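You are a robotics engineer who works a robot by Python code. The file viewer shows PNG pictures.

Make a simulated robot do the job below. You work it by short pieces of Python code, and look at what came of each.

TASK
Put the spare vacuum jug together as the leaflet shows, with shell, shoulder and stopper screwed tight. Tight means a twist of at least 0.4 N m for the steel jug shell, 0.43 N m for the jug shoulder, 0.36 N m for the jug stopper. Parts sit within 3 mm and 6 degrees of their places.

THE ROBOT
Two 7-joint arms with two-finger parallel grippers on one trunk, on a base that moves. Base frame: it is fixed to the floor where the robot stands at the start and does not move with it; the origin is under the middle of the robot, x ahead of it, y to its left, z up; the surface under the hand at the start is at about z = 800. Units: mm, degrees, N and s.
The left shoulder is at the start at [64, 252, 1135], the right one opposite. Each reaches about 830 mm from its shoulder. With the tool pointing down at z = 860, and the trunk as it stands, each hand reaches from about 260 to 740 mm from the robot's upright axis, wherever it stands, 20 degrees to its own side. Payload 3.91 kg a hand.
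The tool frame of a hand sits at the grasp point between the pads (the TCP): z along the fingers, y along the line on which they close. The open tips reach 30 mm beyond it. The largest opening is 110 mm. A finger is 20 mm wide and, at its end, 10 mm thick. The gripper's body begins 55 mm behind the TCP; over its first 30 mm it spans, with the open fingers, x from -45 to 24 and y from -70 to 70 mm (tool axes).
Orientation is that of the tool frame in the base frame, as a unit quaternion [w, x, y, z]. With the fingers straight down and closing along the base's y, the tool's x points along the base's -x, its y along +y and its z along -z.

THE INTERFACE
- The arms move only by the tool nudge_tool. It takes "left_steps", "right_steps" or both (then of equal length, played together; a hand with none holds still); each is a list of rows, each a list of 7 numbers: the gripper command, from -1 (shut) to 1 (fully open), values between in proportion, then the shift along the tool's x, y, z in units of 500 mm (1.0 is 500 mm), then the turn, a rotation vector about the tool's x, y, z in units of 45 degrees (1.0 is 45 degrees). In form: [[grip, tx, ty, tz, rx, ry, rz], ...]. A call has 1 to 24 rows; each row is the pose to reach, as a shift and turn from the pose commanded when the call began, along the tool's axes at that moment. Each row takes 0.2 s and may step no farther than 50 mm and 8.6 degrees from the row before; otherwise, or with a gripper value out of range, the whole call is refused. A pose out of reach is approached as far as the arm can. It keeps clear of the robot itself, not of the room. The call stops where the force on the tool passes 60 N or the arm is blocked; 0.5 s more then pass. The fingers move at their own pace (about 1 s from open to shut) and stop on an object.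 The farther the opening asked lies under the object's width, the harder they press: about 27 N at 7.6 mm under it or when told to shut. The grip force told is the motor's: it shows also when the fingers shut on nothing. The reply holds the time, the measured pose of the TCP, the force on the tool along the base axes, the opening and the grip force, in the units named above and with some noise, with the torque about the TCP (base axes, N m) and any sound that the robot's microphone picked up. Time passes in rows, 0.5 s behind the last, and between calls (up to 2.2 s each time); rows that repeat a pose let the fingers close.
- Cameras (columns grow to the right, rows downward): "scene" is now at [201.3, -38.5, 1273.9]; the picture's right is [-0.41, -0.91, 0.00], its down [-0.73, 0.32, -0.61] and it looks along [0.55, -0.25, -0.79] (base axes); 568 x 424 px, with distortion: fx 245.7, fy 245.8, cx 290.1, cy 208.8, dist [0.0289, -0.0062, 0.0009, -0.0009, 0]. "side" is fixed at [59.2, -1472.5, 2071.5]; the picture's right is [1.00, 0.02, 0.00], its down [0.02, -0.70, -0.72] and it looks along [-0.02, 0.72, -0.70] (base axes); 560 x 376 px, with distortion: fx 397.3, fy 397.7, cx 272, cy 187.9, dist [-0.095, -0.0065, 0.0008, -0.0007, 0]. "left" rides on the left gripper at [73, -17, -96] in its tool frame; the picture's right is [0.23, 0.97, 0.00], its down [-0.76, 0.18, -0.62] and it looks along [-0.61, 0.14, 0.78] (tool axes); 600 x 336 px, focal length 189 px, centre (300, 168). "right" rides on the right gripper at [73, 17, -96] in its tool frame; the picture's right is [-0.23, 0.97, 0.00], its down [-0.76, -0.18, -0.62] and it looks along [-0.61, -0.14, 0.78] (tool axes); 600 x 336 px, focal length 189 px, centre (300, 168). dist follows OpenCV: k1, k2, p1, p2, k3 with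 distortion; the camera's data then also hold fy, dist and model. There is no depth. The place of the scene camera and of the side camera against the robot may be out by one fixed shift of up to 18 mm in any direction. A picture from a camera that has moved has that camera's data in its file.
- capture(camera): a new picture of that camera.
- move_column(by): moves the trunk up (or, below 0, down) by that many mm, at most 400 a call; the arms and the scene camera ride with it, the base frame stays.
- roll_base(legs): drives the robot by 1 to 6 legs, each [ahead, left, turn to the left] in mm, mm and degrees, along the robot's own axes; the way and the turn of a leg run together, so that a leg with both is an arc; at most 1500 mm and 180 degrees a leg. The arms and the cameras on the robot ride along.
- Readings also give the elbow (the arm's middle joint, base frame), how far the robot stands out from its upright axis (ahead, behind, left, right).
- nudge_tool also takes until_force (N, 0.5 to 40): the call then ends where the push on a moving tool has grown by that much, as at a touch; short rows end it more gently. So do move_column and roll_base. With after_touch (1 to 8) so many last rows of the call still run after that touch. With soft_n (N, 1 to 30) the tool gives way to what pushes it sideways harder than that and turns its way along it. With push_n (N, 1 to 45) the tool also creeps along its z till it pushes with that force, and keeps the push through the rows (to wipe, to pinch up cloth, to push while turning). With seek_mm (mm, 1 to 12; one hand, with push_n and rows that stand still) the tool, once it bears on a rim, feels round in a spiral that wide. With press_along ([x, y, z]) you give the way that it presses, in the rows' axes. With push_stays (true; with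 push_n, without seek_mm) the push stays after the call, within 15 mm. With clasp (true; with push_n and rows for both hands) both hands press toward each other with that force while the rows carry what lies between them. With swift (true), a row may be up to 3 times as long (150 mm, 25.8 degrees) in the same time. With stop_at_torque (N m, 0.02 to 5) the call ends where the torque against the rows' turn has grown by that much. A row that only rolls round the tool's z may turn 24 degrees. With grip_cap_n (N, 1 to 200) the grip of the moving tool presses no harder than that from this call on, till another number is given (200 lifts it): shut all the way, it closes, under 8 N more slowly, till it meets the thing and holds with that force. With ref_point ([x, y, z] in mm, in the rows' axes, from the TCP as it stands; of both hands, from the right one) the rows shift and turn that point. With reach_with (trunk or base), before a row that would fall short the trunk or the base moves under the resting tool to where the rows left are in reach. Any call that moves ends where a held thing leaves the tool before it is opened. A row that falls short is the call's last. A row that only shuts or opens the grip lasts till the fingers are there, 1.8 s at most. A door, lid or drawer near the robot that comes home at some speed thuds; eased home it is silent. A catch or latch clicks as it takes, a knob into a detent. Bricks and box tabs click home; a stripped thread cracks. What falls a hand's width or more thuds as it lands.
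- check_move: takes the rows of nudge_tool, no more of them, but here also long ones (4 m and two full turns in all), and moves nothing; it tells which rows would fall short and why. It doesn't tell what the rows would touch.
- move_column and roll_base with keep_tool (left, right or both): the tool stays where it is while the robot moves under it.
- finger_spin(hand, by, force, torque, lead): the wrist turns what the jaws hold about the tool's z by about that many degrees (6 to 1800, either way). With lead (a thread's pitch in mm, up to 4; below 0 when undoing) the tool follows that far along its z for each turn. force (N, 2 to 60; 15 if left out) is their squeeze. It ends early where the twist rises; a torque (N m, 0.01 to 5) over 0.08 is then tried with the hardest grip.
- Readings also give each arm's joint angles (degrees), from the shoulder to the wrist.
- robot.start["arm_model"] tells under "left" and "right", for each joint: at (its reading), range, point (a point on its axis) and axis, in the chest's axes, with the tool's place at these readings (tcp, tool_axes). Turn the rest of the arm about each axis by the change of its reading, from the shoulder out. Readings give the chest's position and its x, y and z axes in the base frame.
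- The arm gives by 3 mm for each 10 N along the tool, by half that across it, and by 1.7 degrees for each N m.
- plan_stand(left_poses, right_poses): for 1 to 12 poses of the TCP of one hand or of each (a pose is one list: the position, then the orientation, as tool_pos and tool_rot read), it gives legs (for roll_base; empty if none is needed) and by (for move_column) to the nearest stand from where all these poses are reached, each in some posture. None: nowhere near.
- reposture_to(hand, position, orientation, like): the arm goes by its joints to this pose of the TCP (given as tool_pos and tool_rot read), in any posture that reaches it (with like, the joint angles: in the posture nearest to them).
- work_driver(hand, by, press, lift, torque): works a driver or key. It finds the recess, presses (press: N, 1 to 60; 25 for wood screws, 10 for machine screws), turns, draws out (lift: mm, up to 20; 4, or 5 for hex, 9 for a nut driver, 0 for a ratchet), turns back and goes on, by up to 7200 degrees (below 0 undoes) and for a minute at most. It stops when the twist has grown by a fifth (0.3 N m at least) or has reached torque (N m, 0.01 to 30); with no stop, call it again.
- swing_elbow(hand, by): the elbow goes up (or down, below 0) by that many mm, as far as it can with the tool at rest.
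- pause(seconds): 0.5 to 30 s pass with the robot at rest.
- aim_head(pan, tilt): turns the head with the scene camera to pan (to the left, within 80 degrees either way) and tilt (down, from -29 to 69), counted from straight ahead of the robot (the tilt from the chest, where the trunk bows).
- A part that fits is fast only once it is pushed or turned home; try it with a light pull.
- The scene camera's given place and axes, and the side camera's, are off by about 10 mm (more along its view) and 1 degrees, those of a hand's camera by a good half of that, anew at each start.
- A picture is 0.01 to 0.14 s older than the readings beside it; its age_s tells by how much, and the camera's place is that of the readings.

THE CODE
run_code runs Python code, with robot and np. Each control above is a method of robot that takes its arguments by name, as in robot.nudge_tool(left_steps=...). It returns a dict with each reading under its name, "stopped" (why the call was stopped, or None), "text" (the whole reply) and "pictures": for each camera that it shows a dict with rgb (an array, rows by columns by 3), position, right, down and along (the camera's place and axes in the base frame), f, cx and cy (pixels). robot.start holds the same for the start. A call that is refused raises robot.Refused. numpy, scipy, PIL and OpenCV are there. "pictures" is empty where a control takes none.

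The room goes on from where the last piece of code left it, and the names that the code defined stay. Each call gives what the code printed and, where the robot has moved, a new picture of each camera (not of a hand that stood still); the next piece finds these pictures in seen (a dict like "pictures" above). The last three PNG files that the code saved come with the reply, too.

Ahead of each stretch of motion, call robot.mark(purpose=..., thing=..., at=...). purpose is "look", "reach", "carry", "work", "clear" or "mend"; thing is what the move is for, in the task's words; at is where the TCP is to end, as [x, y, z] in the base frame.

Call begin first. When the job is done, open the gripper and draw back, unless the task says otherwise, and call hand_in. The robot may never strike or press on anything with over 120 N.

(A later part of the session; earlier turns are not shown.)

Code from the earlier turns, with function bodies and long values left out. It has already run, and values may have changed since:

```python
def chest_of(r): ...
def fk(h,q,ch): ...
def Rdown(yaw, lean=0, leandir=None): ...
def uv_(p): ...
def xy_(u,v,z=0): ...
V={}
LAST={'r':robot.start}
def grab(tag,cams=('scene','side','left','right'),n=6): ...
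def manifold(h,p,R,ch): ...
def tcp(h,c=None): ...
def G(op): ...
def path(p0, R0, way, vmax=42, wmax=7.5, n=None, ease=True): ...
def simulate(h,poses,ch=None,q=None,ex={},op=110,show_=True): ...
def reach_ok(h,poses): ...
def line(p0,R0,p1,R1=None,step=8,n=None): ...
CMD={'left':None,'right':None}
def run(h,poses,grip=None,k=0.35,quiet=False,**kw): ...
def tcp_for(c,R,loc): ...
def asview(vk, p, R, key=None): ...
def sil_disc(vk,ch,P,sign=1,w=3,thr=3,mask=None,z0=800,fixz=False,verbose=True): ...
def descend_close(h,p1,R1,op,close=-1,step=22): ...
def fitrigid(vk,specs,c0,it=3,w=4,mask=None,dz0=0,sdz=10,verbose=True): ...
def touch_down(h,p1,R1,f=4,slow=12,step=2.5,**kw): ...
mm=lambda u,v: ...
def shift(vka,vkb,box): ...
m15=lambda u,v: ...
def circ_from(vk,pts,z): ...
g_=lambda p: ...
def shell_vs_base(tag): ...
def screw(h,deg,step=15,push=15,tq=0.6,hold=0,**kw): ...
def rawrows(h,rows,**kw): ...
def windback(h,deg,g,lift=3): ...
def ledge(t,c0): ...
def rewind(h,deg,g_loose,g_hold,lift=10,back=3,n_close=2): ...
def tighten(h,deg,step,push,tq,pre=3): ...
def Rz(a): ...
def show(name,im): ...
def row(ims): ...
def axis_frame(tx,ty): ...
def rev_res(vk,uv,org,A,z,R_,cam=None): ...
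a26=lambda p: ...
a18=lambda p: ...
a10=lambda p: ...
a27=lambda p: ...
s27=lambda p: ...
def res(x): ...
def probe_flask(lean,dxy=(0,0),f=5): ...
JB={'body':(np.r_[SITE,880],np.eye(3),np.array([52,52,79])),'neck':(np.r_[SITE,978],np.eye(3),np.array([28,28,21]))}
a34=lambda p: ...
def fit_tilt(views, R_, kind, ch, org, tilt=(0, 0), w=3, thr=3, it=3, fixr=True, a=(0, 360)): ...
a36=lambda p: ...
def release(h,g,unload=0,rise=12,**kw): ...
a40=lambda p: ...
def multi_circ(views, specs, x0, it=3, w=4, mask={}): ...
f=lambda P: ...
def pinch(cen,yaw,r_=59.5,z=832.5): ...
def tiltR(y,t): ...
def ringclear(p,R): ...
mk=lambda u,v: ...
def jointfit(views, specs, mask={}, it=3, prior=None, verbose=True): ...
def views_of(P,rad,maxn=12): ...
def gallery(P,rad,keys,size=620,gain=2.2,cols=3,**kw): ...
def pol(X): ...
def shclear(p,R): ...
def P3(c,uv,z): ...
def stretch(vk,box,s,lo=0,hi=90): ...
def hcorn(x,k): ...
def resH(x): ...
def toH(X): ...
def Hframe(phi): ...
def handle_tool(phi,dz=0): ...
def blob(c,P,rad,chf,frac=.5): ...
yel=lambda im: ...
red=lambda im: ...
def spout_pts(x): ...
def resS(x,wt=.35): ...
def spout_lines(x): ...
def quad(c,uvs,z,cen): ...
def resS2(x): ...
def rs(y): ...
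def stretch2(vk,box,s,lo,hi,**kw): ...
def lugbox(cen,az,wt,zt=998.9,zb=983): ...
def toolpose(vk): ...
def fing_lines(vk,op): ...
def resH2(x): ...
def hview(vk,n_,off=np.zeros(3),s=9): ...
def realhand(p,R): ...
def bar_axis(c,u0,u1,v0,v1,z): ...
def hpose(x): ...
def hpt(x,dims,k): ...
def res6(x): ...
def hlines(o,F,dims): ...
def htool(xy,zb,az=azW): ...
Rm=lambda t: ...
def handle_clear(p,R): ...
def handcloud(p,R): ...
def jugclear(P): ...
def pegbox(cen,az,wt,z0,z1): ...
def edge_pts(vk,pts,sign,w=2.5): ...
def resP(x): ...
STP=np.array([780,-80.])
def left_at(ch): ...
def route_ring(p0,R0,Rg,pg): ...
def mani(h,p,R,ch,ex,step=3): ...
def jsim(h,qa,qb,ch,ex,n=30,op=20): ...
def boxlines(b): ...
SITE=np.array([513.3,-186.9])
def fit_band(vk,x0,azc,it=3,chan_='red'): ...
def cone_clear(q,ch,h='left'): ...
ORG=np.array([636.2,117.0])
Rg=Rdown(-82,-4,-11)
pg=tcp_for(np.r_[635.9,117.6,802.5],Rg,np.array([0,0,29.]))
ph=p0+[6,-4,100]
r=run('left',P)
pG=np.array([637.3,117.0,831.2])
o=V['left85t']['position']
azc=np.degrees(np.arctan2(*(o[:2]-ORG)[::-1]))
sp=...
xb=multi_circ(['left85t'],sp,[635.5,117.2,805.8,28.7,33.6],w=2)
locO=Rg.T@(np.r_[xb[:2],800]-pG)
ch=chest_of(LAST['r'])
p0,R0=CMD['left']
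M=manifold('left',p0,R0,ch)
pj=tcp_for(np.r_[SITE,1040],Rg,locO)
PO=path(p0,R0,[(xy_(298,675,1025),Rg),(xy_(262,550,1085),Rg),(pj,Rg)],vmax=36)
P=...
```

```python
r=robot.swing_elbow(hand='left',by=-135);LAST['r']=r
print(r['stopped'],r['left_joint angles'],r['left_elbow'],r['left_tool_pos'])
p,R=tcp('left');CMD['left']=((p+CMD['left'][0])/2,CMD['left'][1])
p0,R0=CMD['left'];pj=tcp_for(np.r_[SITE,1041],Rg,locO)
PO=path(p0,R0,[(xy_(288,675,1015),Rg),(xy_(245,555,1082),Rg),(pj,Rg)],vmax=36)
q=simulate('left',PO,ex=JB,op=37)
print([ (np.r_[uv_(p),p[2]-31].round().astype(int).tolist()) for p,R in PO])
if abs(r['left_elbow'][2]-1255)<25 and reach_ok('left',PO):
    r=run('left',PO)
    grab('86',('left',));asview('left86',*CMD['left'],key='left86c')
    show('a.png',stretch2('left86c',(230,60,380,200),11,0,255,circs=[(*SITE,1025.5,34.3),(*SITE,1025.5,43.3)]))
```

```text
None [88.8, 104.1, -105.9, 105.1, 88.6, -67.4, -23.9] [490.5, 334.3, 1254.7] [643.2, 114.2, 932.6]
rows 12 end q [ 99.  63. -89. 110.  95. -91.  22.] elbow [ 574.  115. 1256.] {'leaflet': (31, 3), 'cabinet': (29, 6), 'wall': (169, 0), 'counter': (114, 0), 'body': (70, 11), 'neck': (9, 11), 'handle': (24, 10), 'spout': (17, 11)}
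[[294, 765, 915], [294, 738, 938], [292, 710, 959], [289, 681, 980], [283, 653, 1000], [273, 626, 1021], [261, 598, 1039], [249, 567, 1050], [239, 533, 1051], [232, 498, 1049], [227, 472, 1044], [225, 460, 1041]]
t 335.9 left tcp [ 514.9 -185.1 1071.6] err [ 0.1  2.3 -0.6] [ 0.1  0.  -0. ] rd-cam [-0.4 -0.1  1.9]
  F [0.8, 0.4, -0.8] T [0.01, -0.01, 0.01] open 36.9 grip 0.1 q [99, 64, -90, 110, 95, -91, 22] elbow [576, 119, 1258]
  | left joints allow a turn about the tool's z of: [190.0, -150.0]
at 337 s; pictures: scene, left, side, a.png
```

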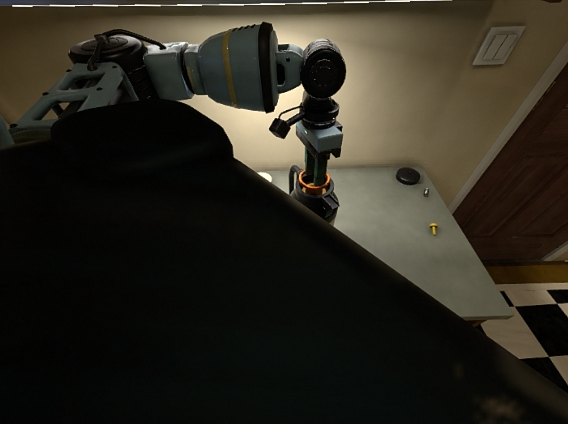

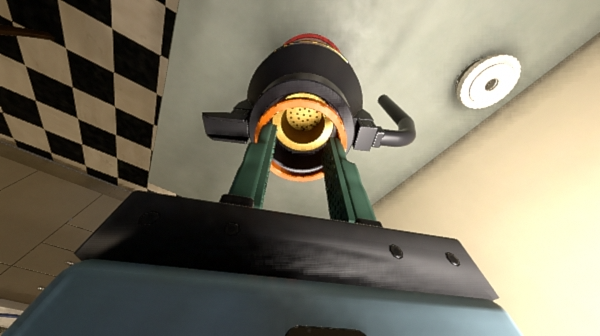

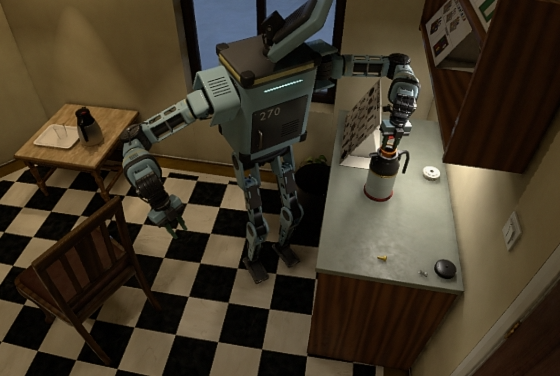

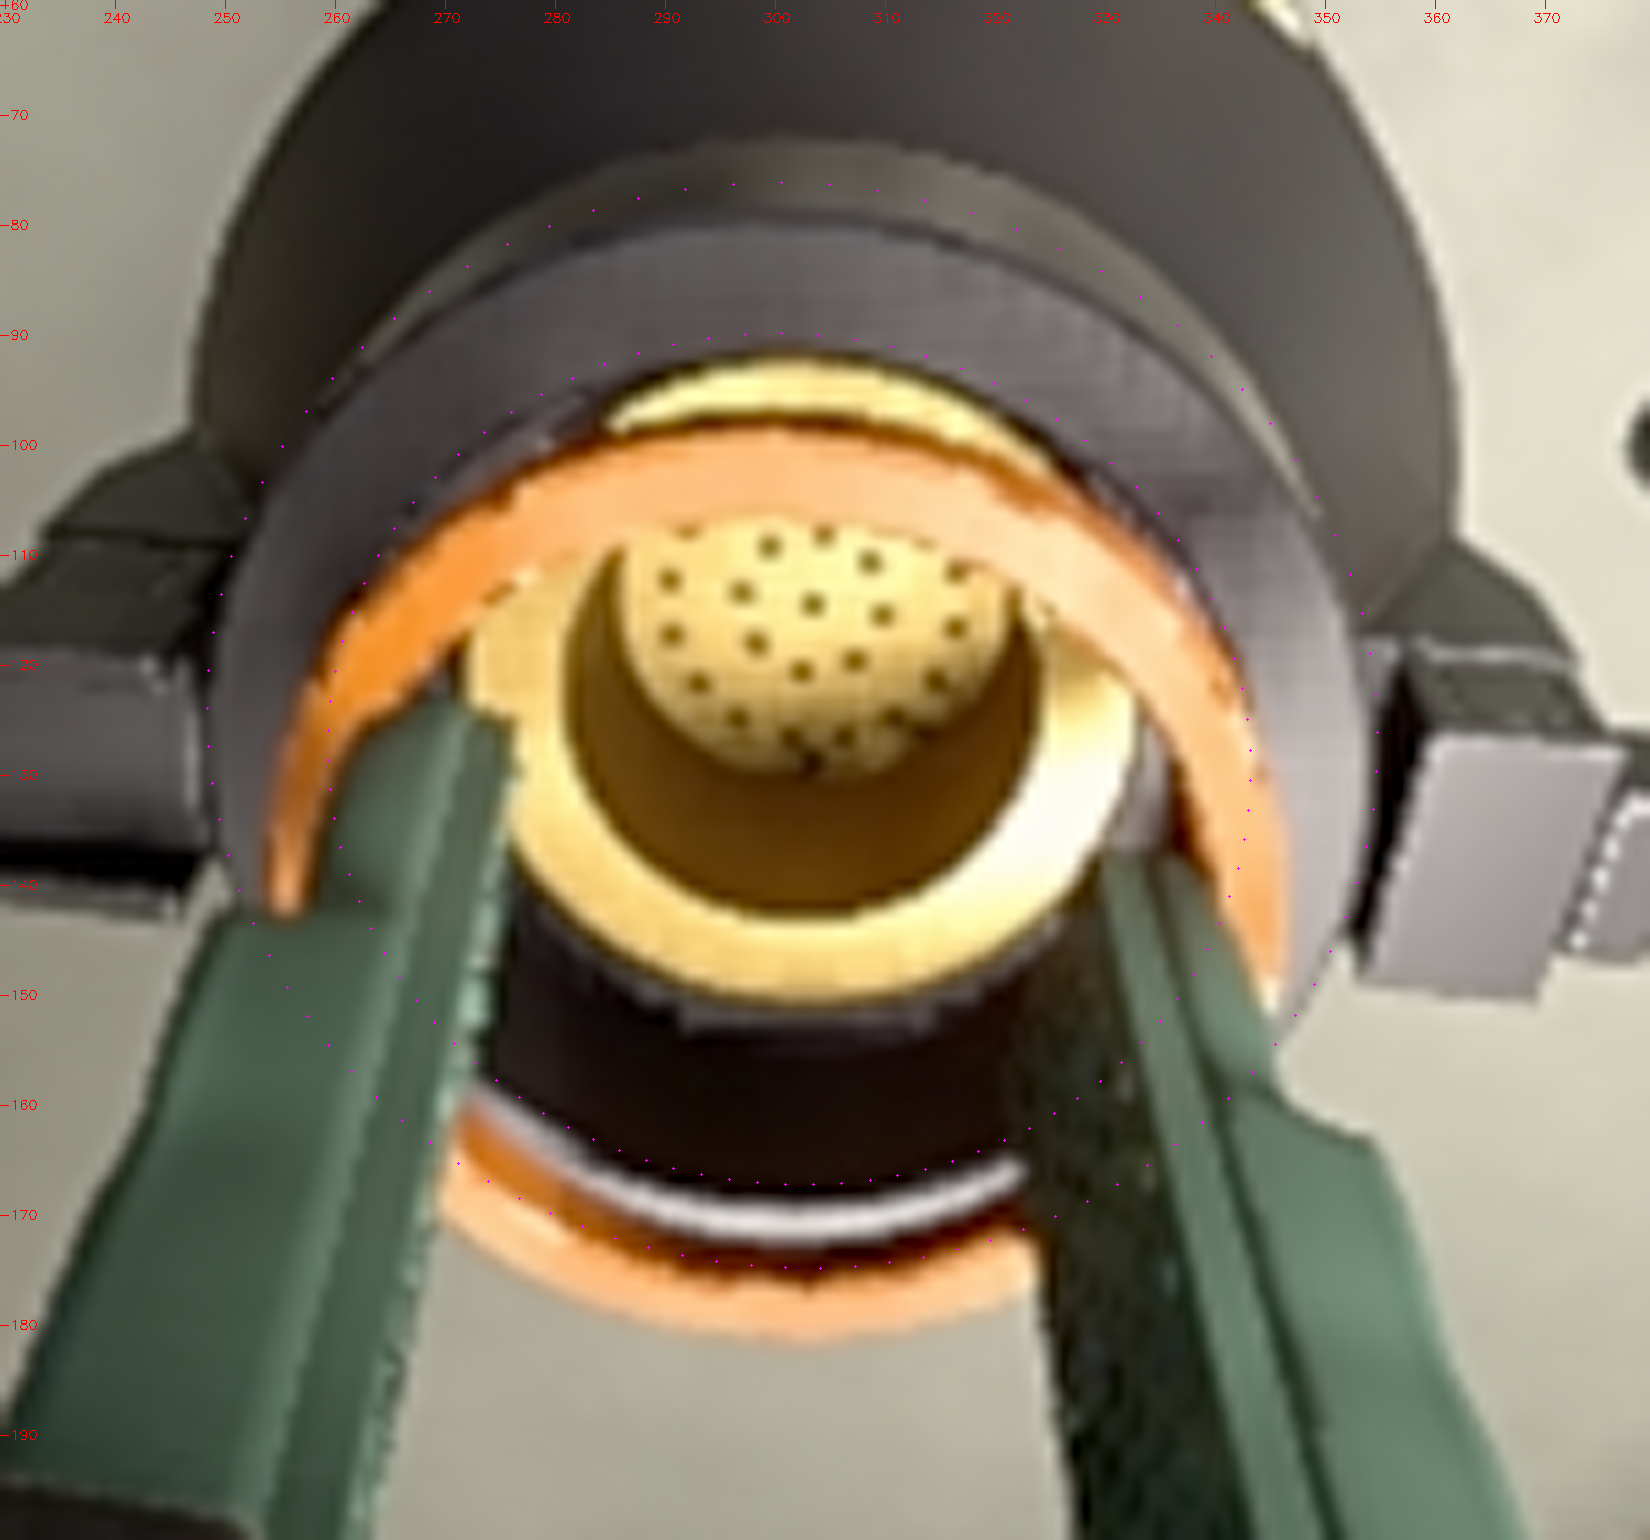

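```python
o=V['left86c']['position'];azc=np.degrees(np.arctan2(*(o[:2]-SITE)[::-1]));print(azc,CMD['left'][0])
a=azc
x1=multi_circ(['left86c'],[('+','R',3,(a+70,a+290),1002.5,2),('-','R',3,(a+125,a+250),1002.5,3)],[513.3,-188.5,19.7,28.3],w=3)
x2=multi_circ(['left86c'],[('+','g',3,(a+155,a+210),2,3),('-','B',3,(a-22,a+22),2,3),('-','g',1.5,(a-45,a+45),2,4),('-','g',2,(a-100,a-70),2,4)],[513.3,-188.5,1025.5,34.3,42.6],w=3)
x3=multi_circ(['left86c'],[('+','g',3,(a+155,a+210),1025.5,2),('-','B',3,(a-22,a+22),1025.5,2),('-','g',1.5,(a-45,a+45),1025.5,3),('-','g',2,(a-100,a-70),1025.5,3)],[513.3,-188.5,34.3,42.6],w=3)
show('a.png',stretch2('left86c',(230,60,380,200),11,0,255,circs=[(*x1[:2],1002.5,x1[2]),(*x1[:2],1002.5,x1[3]),(*x3[:2],1025.5,x3[2]),(*x3[:2],1025.5,x3[3])]))
print('ring bottom centre',(CMD['left'][0]+CMD['left'][1]@locO).round(2))
```

```text
105.26864841051733 [ 514.81649441 -186.6201733  1071.99277853]
[ 513.8  -188.38   20.27   28.32] [60, 60] [0.0, -0.0] 0.13
[ 513.97 -189.01 1026.     34.41   43.04] [60, 60, 57, 51] [-0.03, -0.07, -0.07, 0.05] 0.4
[ 514.03 -189.25   34.53   43.2 ] [60, 60, 57, 51] [-0.03, -0.07, -0.07, 0.05] 0.4
ring bottom centre [ 513.33 -186.08 1040.79]
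at 337 s; pictures: a.png
```

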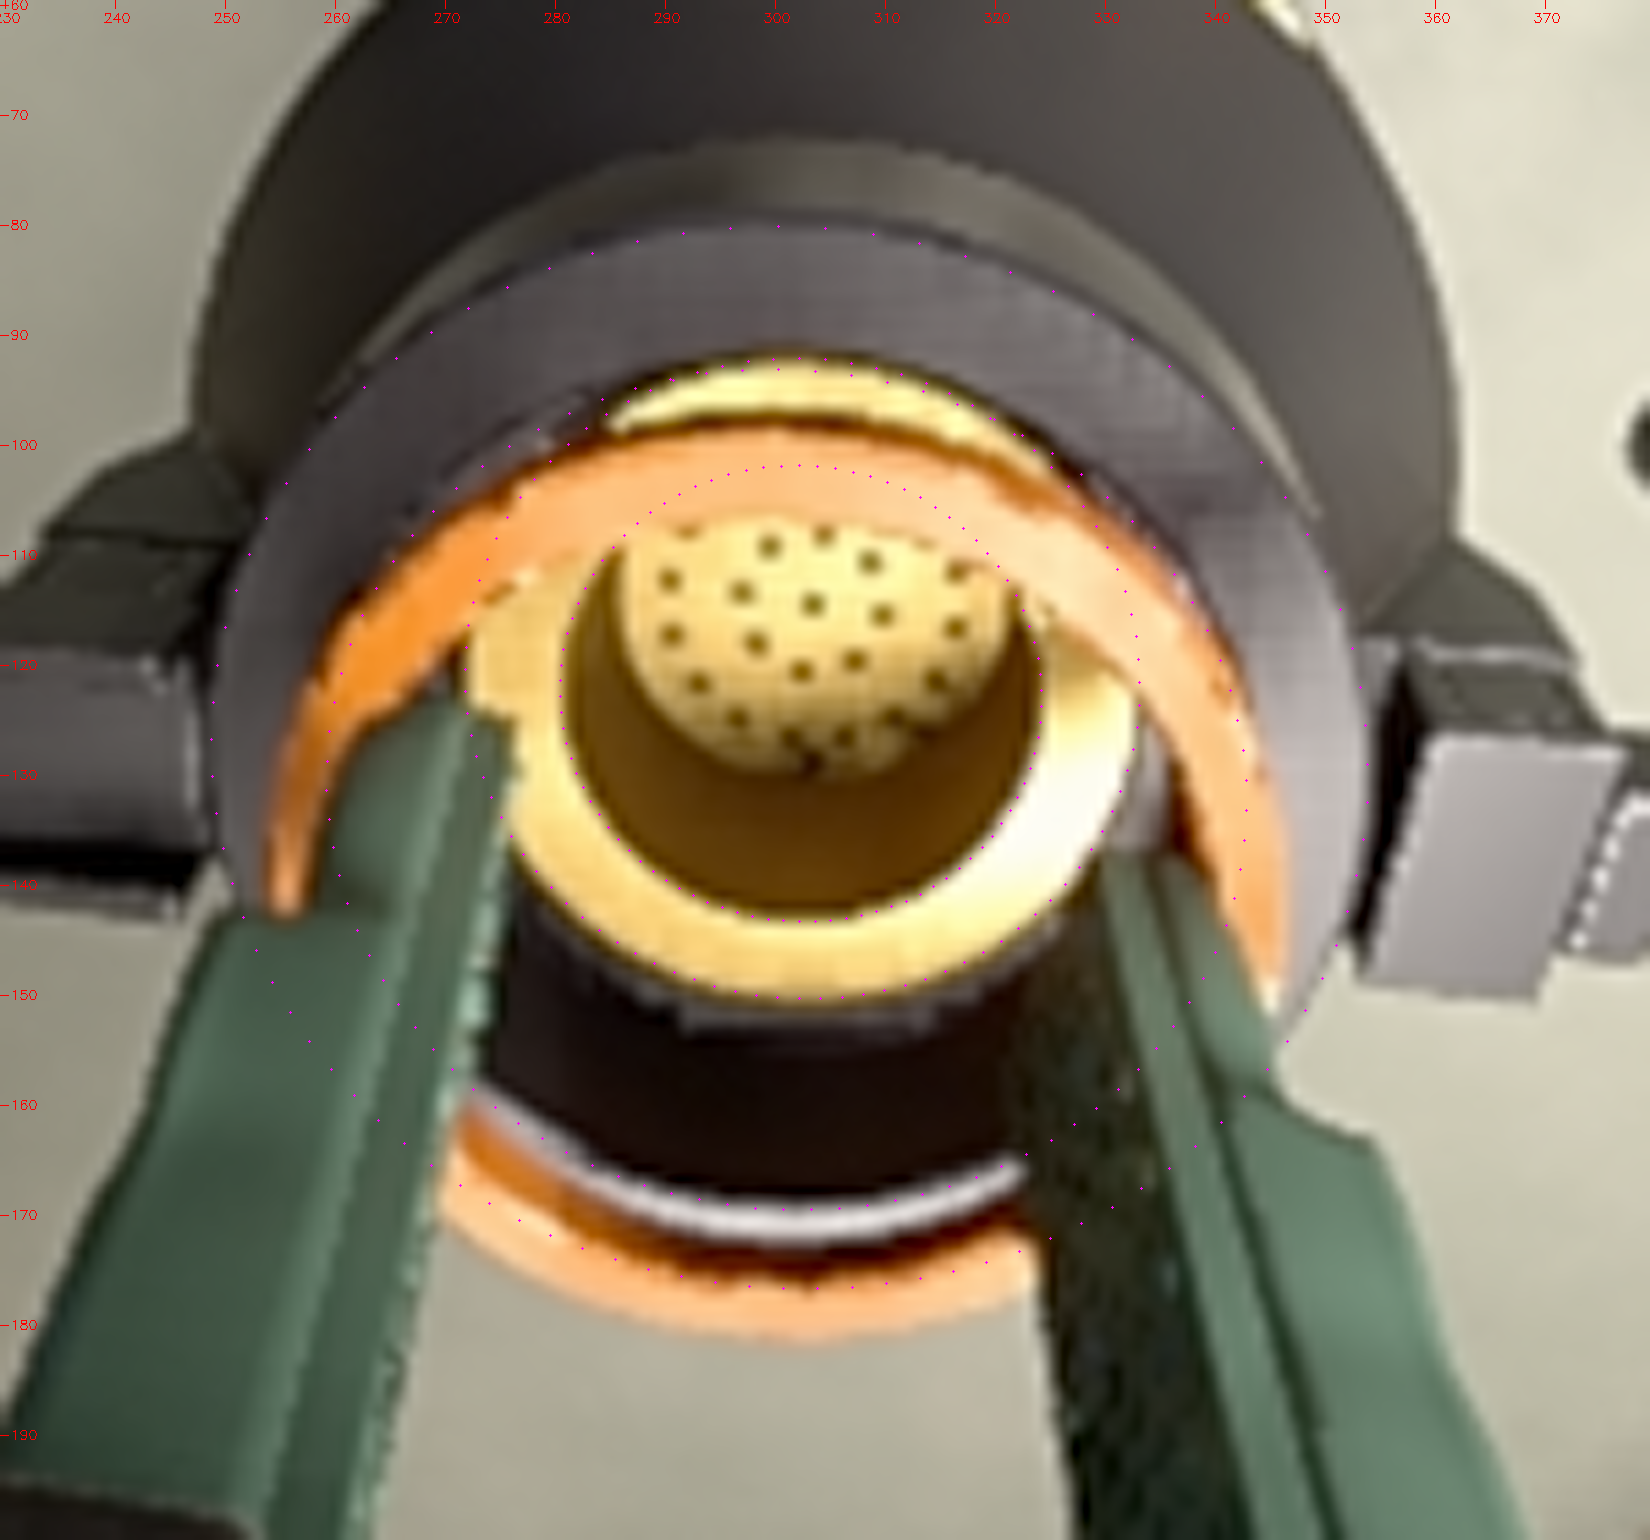

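```python
p1=tcp_for([513.9,-188.2,1029.5],Rg,locO)
r=run('left',line(*CMD['left'],p1,Rg,n=3))
grab('87',('left',));asview('left87',*CMD['left'],key='left87c')
x1=multi_circ(['left87c'],[('+','R',3,(a+80,a+280),1002.5,2),('-','R',3,(a+130,a+245),1002.5,3)],[513.9,-188.2,20.2,28.3],w=3)
x3=multi_circ(['left87c'],[('-','g',1.5,(a-45,a+45),1026.,2),('-','g',2,(a-100,a-70),1026.,2),('+','g',2,(a+72,a+98),1026.,2)],[513.9,-188.2,43.],w=3)
show('a.png',stretch2('left87c',(230,60,380,200),11,0,255,circs=[(*x1[:2],1002.5,x1[2]),(*x1[:2],1002.5,x1[3]),(*x3[:2],1026,34.4),(*x3[:2],1026,x3[2])]))
print('ring bottom centre',(CMD['left'][0]+CMD['left'][1]@locO).round(2))
```

```text
t 339.6 left tcp [ 515.9 -186.4 1061.4] err [0.5 2.3 0.7] [ 0. -0. -0.] rd-cam [ 1.5 -0.4  0.7]
  F [-0.8, 0.1, 0.3] T [0.04, 0.01, 0.01] open 36.9 grip 0.1 q [98, 63, -90, 109, 94, -90, 22] elbow [570, 119, 1252]
  | left joints allow a turn about the tool's z of: [190.0, -150.0]
[ 512.7  -187.19   20.22   28.06] [60, 60] [0.0, -0.0] 0.14
[ 512.61 -188.38   43.56] [58, 48, 47] [-0.11, 0.13, 0.08] 0.44
ring bottom centre [ 514.09 -187.38 1029.76]
at 340 s; pictures: scene, left, side, a.png
```

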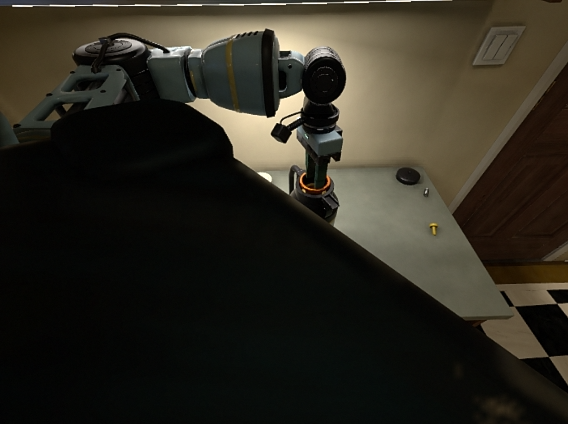

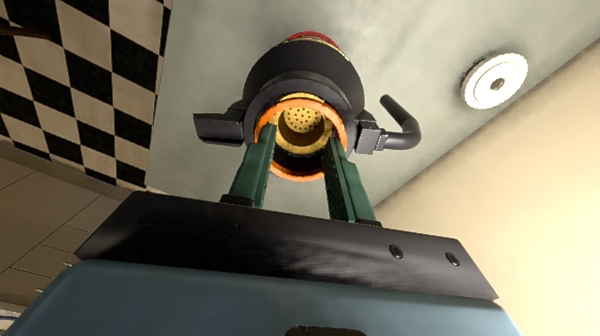

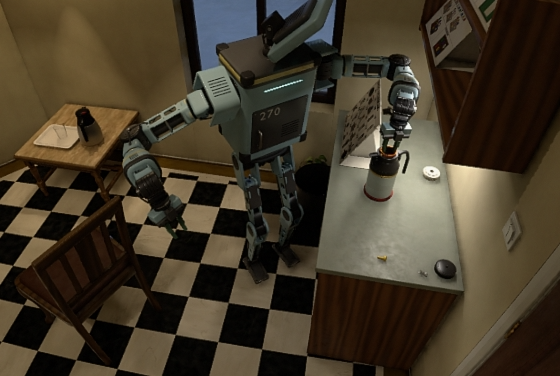

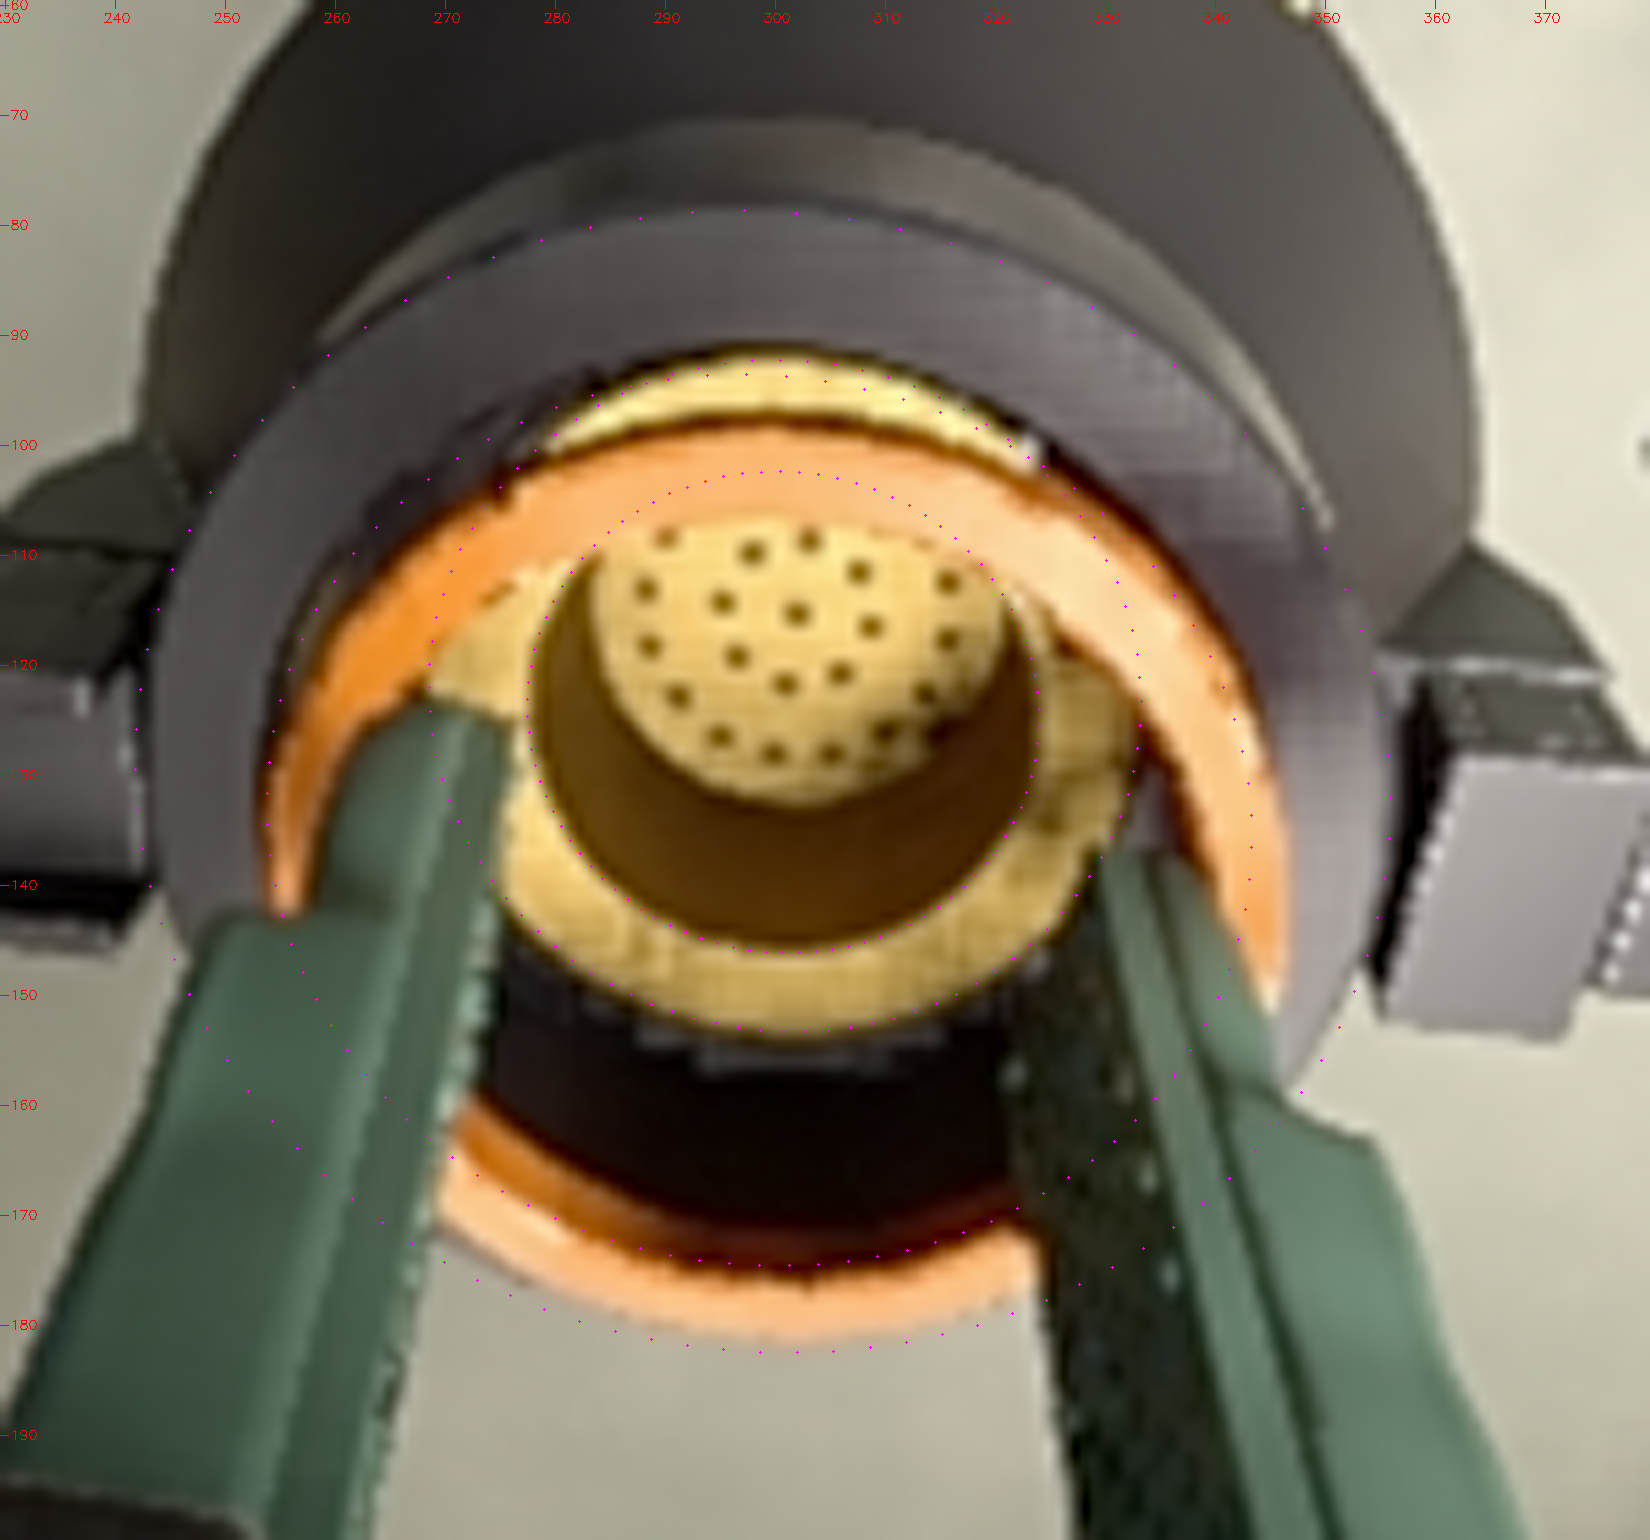

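```python
p0,R0=CMD['left'];p1=p0+[-1.3,-.1,0]
P=[(p1+[0,0,-.7],Rg),(p1+[0,0,-2],Rg)]+line(p1+[0,0,-2],Rg,p1+[0,0,-22],step=4)+line(p1+[0,0,-22],Rg,p1+[0,0,-32],step=2)
r=run('left',P,until_force=6)
grab('88',('left',));asview('left88',*CMD['left'],key='left88c')
print('ring bottom centre',(CMD['left'][0]+CMD['left'][1]@locO).round(2))
show('a.png',stretch2('left88c',(215,50,395,200),9,0,255))
```

```text
t 345.3 left tcp [ 513.9 -187.  1034.6] err [-0.3  1.   5.6] [ 0.1 -0.2  0.1] rd-cam [ 0.9 -0.4  2.3]
  F [-0.6, 0.6, 0.6] T [0.04, -0.04, -0.01] open 36.9 grip 0.1 q [97, 63, -93, 109, 92, -86, 22] elbow [575, 115, 1250]
  | left joints allow a turn about the tool's z of: [190.0, -150.0]
  | stopped in row 12 (left hand): the force on the tool changed by as much as was asked; the commanded pose now lies on the row's line, as far along as the tool got
ring bottom centre [ 512.78 -187.48 1003.36]
at 346 s; pictures: scene, left, side, a.png
```

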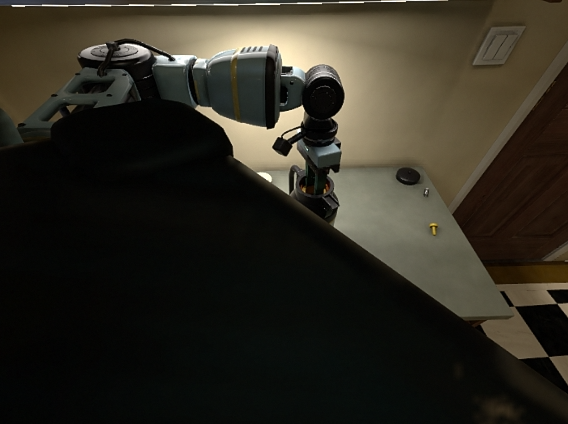

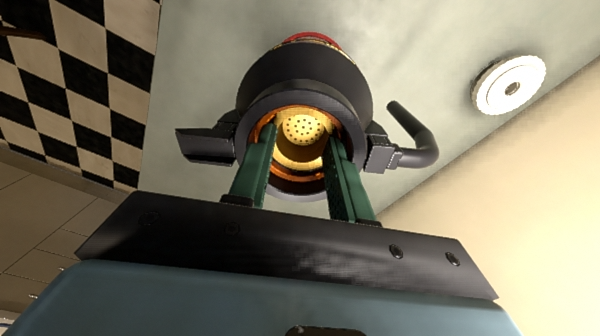

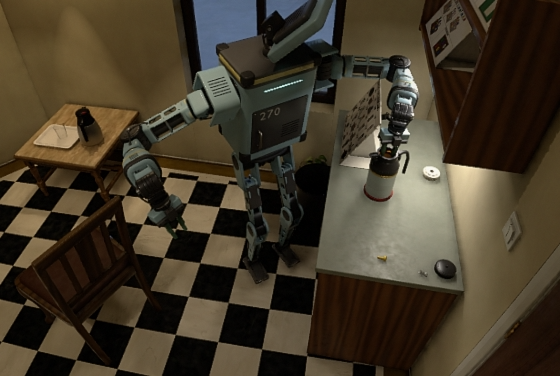

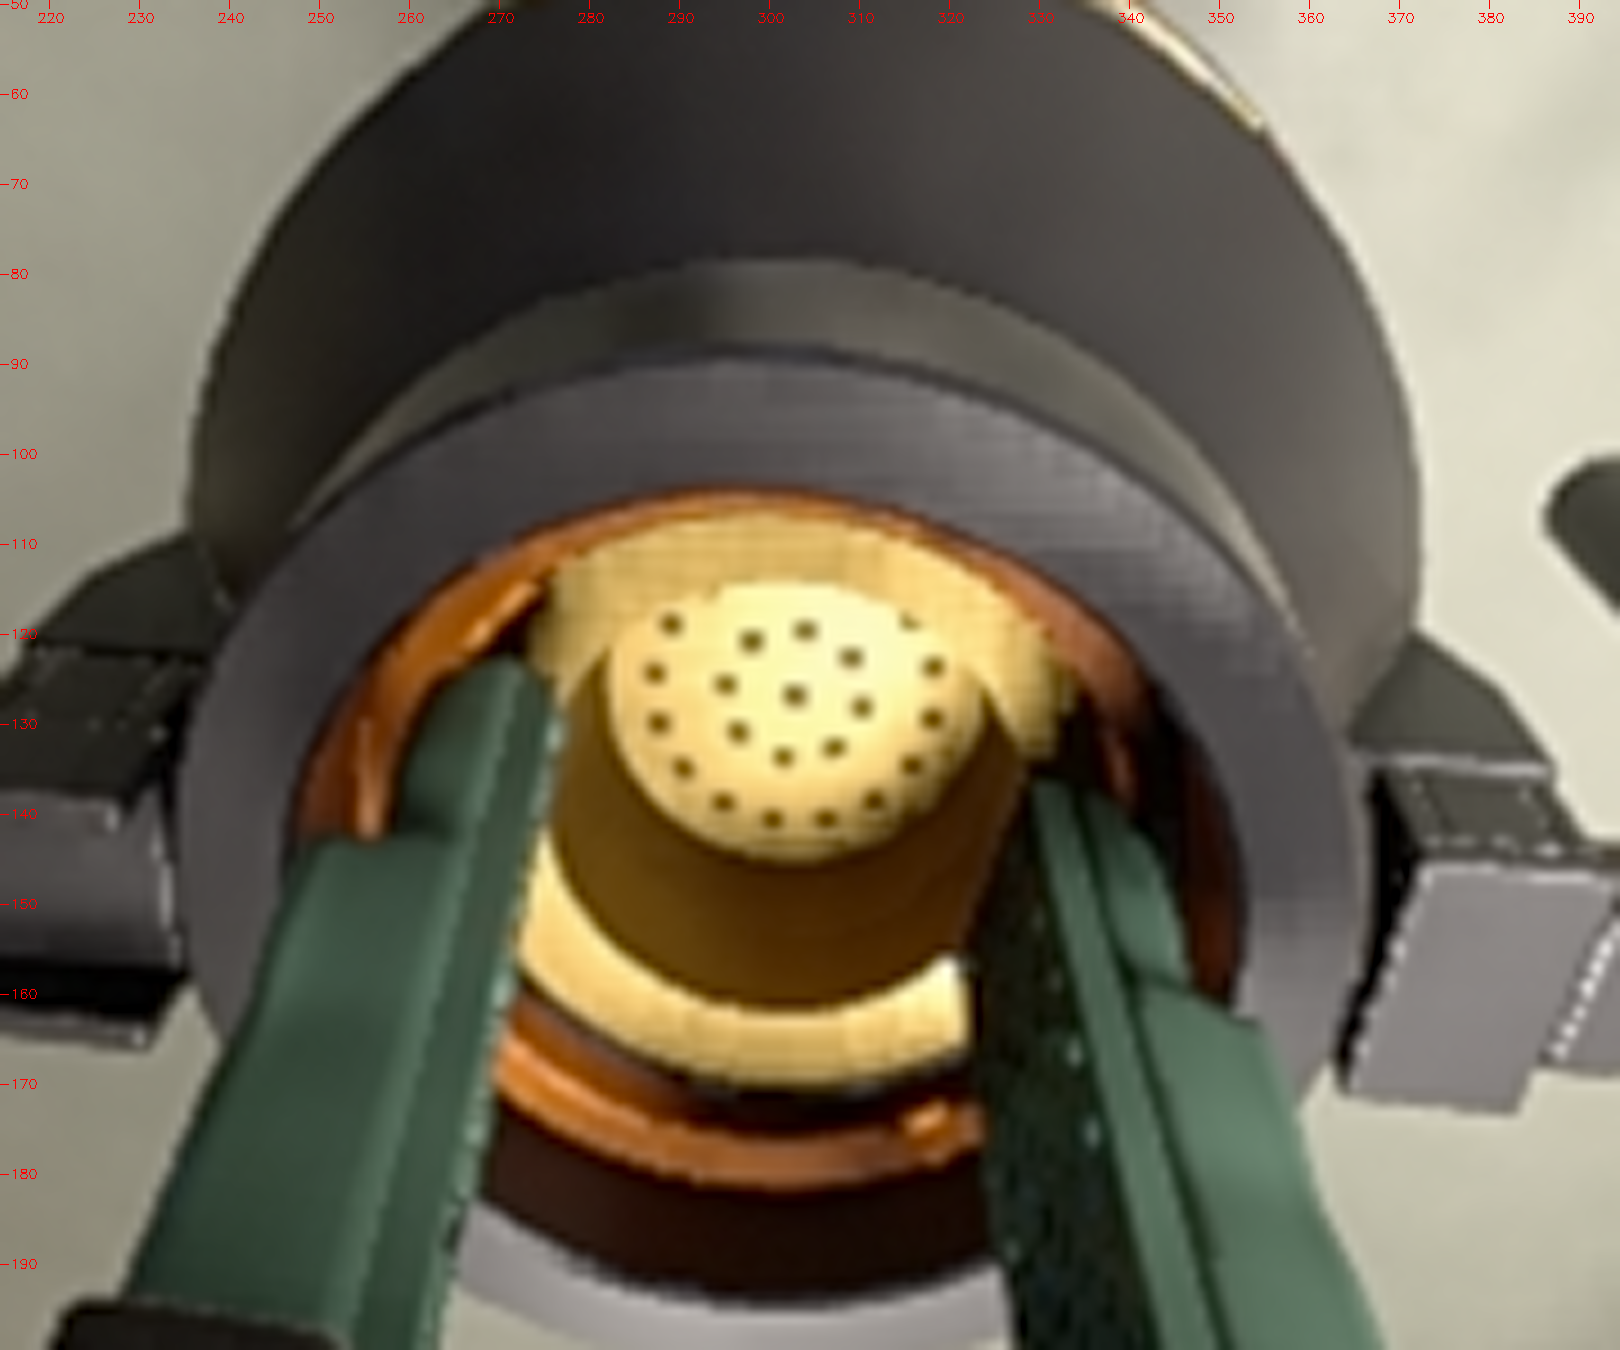

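```python
xa=fitrigid('left88c',[[1002.5,20.25,'+','R',(a+140,a+225),3],[1002.5,28.3,'-','R',(a+155,a+210),3],[1026,43.1,'-','g',(a-45,a+45),1.5],[1026,34.4,'+','g',(a+160,a+205),3]],[512.8,-187.4])
robot.mark(purpose='work',thing='orange sealing ring',at=CMD['left'][0].tolist())
p0,R0=CMD['left']
r=run('left',line(p0,R0,p0+[0,0,-7],step=1.4),until_force=13)
grab('89',('left',));asview('left89',*CMD['left'],key='left89c')
print('ring bottom centre',(CMD['left'][0]+CMD['left'][1]@locO).round(2))
xa=fitrigid('left89c',[[1002.5,20.25,'+','R',(a+140,a+225),3],[1002.5,28.3,'-','R',(a+155,a+210),3],[1026,43.1,'-','g',(a-45,a+45),1.5],[1026,34.4,'+','g',(a+160,a+205),3]],[512.8,-187.4])
for b in [(283,112,320,146),(278,155,318,170),(275,170,318,184),(360,135,392,175),(215,125,240,166)]: print(b,shift('left88','left89',b))
show('a.png',stretch2('left89c',(215,50,395,200),9,0,255))
```

```text
left88c centre [ 513.49 -187.64] dz -1.54 n [60, 60, 57, 60] mean res [-0.2, -0.39, -0.09, 0.63] rms 0.41
t 348.0 left tcp [ 514.3 -187.3 1034.4] err [-0.   0.7  6.8] [ 0.2 -0.2  0. ] rd-cam [ 0.9 -0.5  2.2]
  F [-1.8, 3.3, 3.1] T [0.08, 0.0, -0.01] open 36.9 grip 0.0 q [96, 63, -93, 109, 92, -86, 22] elbow [572, 113, 1247]
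  | left joints allow a turn about the tool's z of: [190.0, -150.0]
  | stopped in row 5 (left hand): the force on the tool changed by as much as was asked; the commanded pose now lies on the row's line, as far along as the tool got
ring bottom centre [ 512.78 -187.48 1003.15]
left89c centre [ 513.18 -187.63] dz -1.42 n [60, 60, 58, 60] mean res [-0.19, -0.41, -0.11, 0.57] rms 0.41
(283, 112, 320, 146) [-0.18  0.11]
(278, 155, 318, 170) [-0.19  0.16]
(275, 170, 318, 184) [-0.04 -0.01]
(360, 135, 392, 175) [-0.26 -0.25]
(215, 125, 240, 166) [-0.61  0.19]
at 349 s; pictures: scene, side, a.png
```

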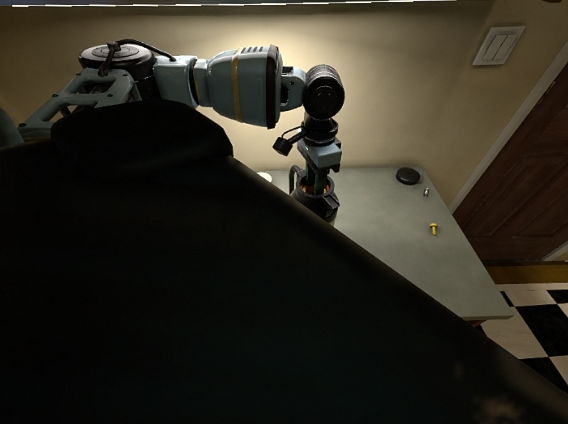

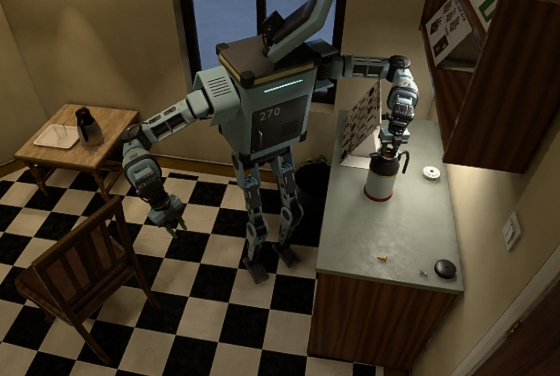

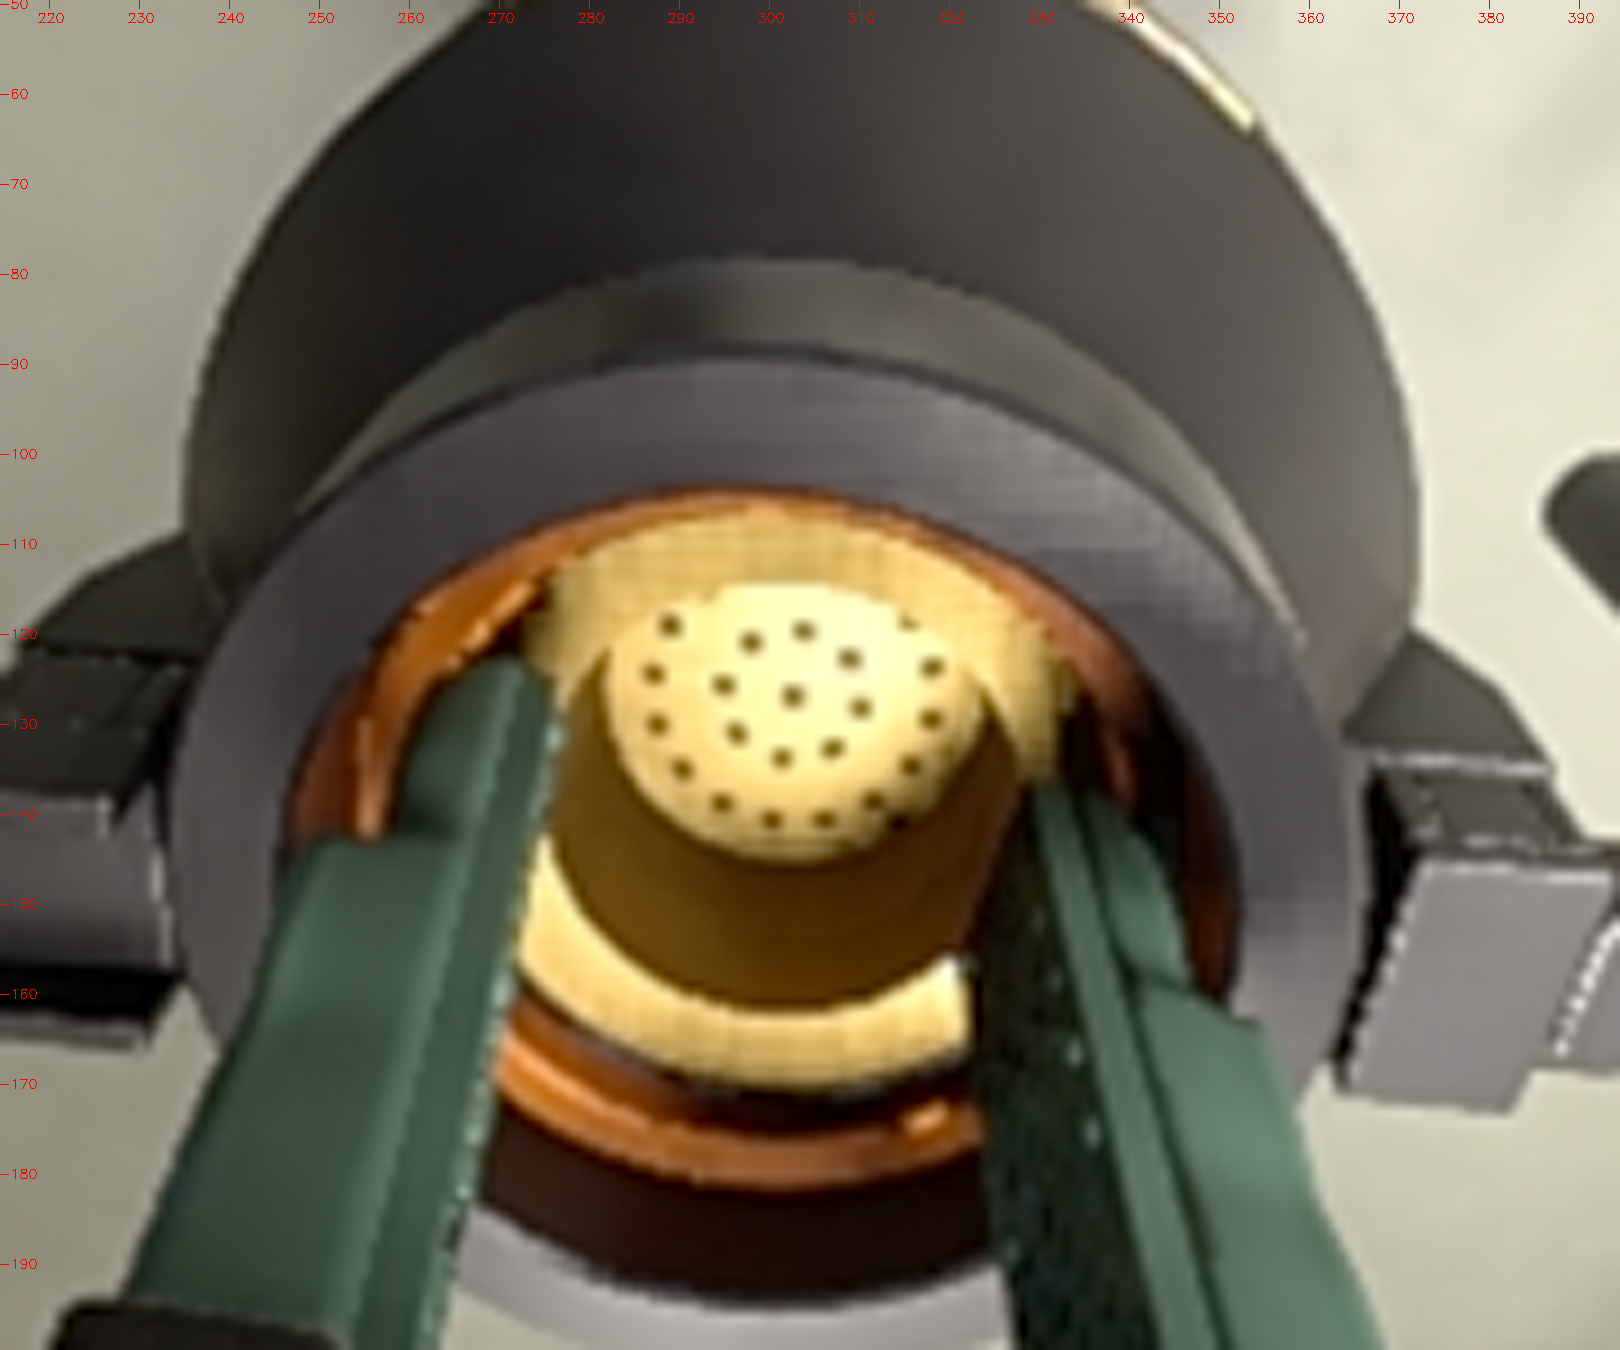

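```python
views=['left81c','left86c','left87c','left88c','right39c']
for vk in views:
    o=V[vk]['position'];print(vk,o.round(),np.degrees(np.arctan2(*(o[:2]-STP)[::-1])).round())
xs=multi_circ(views,[('-','B',5,(0,360),2,3)],[781,-80,826,40],w=4,mask={'right39c':lambda u,v:u<575})
xh=multi_circ(views,[('+','B',5,(0,360),2,3)],[781,-80,830,8.5],w=3)
for vk in views[:4]: print(vk,multi_circ([vk],[('-','B',5,(0,360),float(xs[2]),2)],[781,-80,40],w=4))
cs=[(*xs[:2],xs[2],xs[3]),(*xh[:2],xh[2],xh[3]),(*xs[:2],800,33.5),(*xs[:2],xs[2]-10,xs[3])]
show('a.png',gallery((*xs[:2],818),46,['left88c','right39c','left81c','left86c'],size=930,gain=1.0,cols=2,circs=cs))
```

```text
left81c [ 386. -121. 1210.] -174.0
left86c [ 495. -118. 1171.] -172.0
left87c [ 495. -119. 1160.] -172.0
left88c [ 494. -119. 1133.] -172.0
right39c [ 662. -248.  954.] -125.0
[779.08 -80.76 827.32  39.69] [60, 60, 60, 60, 16] [0.09, -0.02, 0.05, -0.16, 0.09] 0.57
[779.49 -80.71 832.36   8.64] [60, 60, 60, 60, 24] [-0.1, -0.0, -0.0, -0.0, -0.11] 0.63
[779.41 -80.08  39.81] [60] [0.02] 0.16
left81c [779.41284641 -80.08431787  39.80865499]
[780.59 -81.73  39.78] [60] [0.0] 0.17
left86c [780.59170054 -81.73318233  39.78009802]
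[778.97 -80.7   39.76] [60] [0.01] 0.15
left87c [778.96675813 -80.70084799  39.75618921]
[778.03 -80.77  39.46] [60] [0.0] 0.17
left88c [778.03101312 -80.77168454  39.46379994]
at 349 s; pictures: a.png
```

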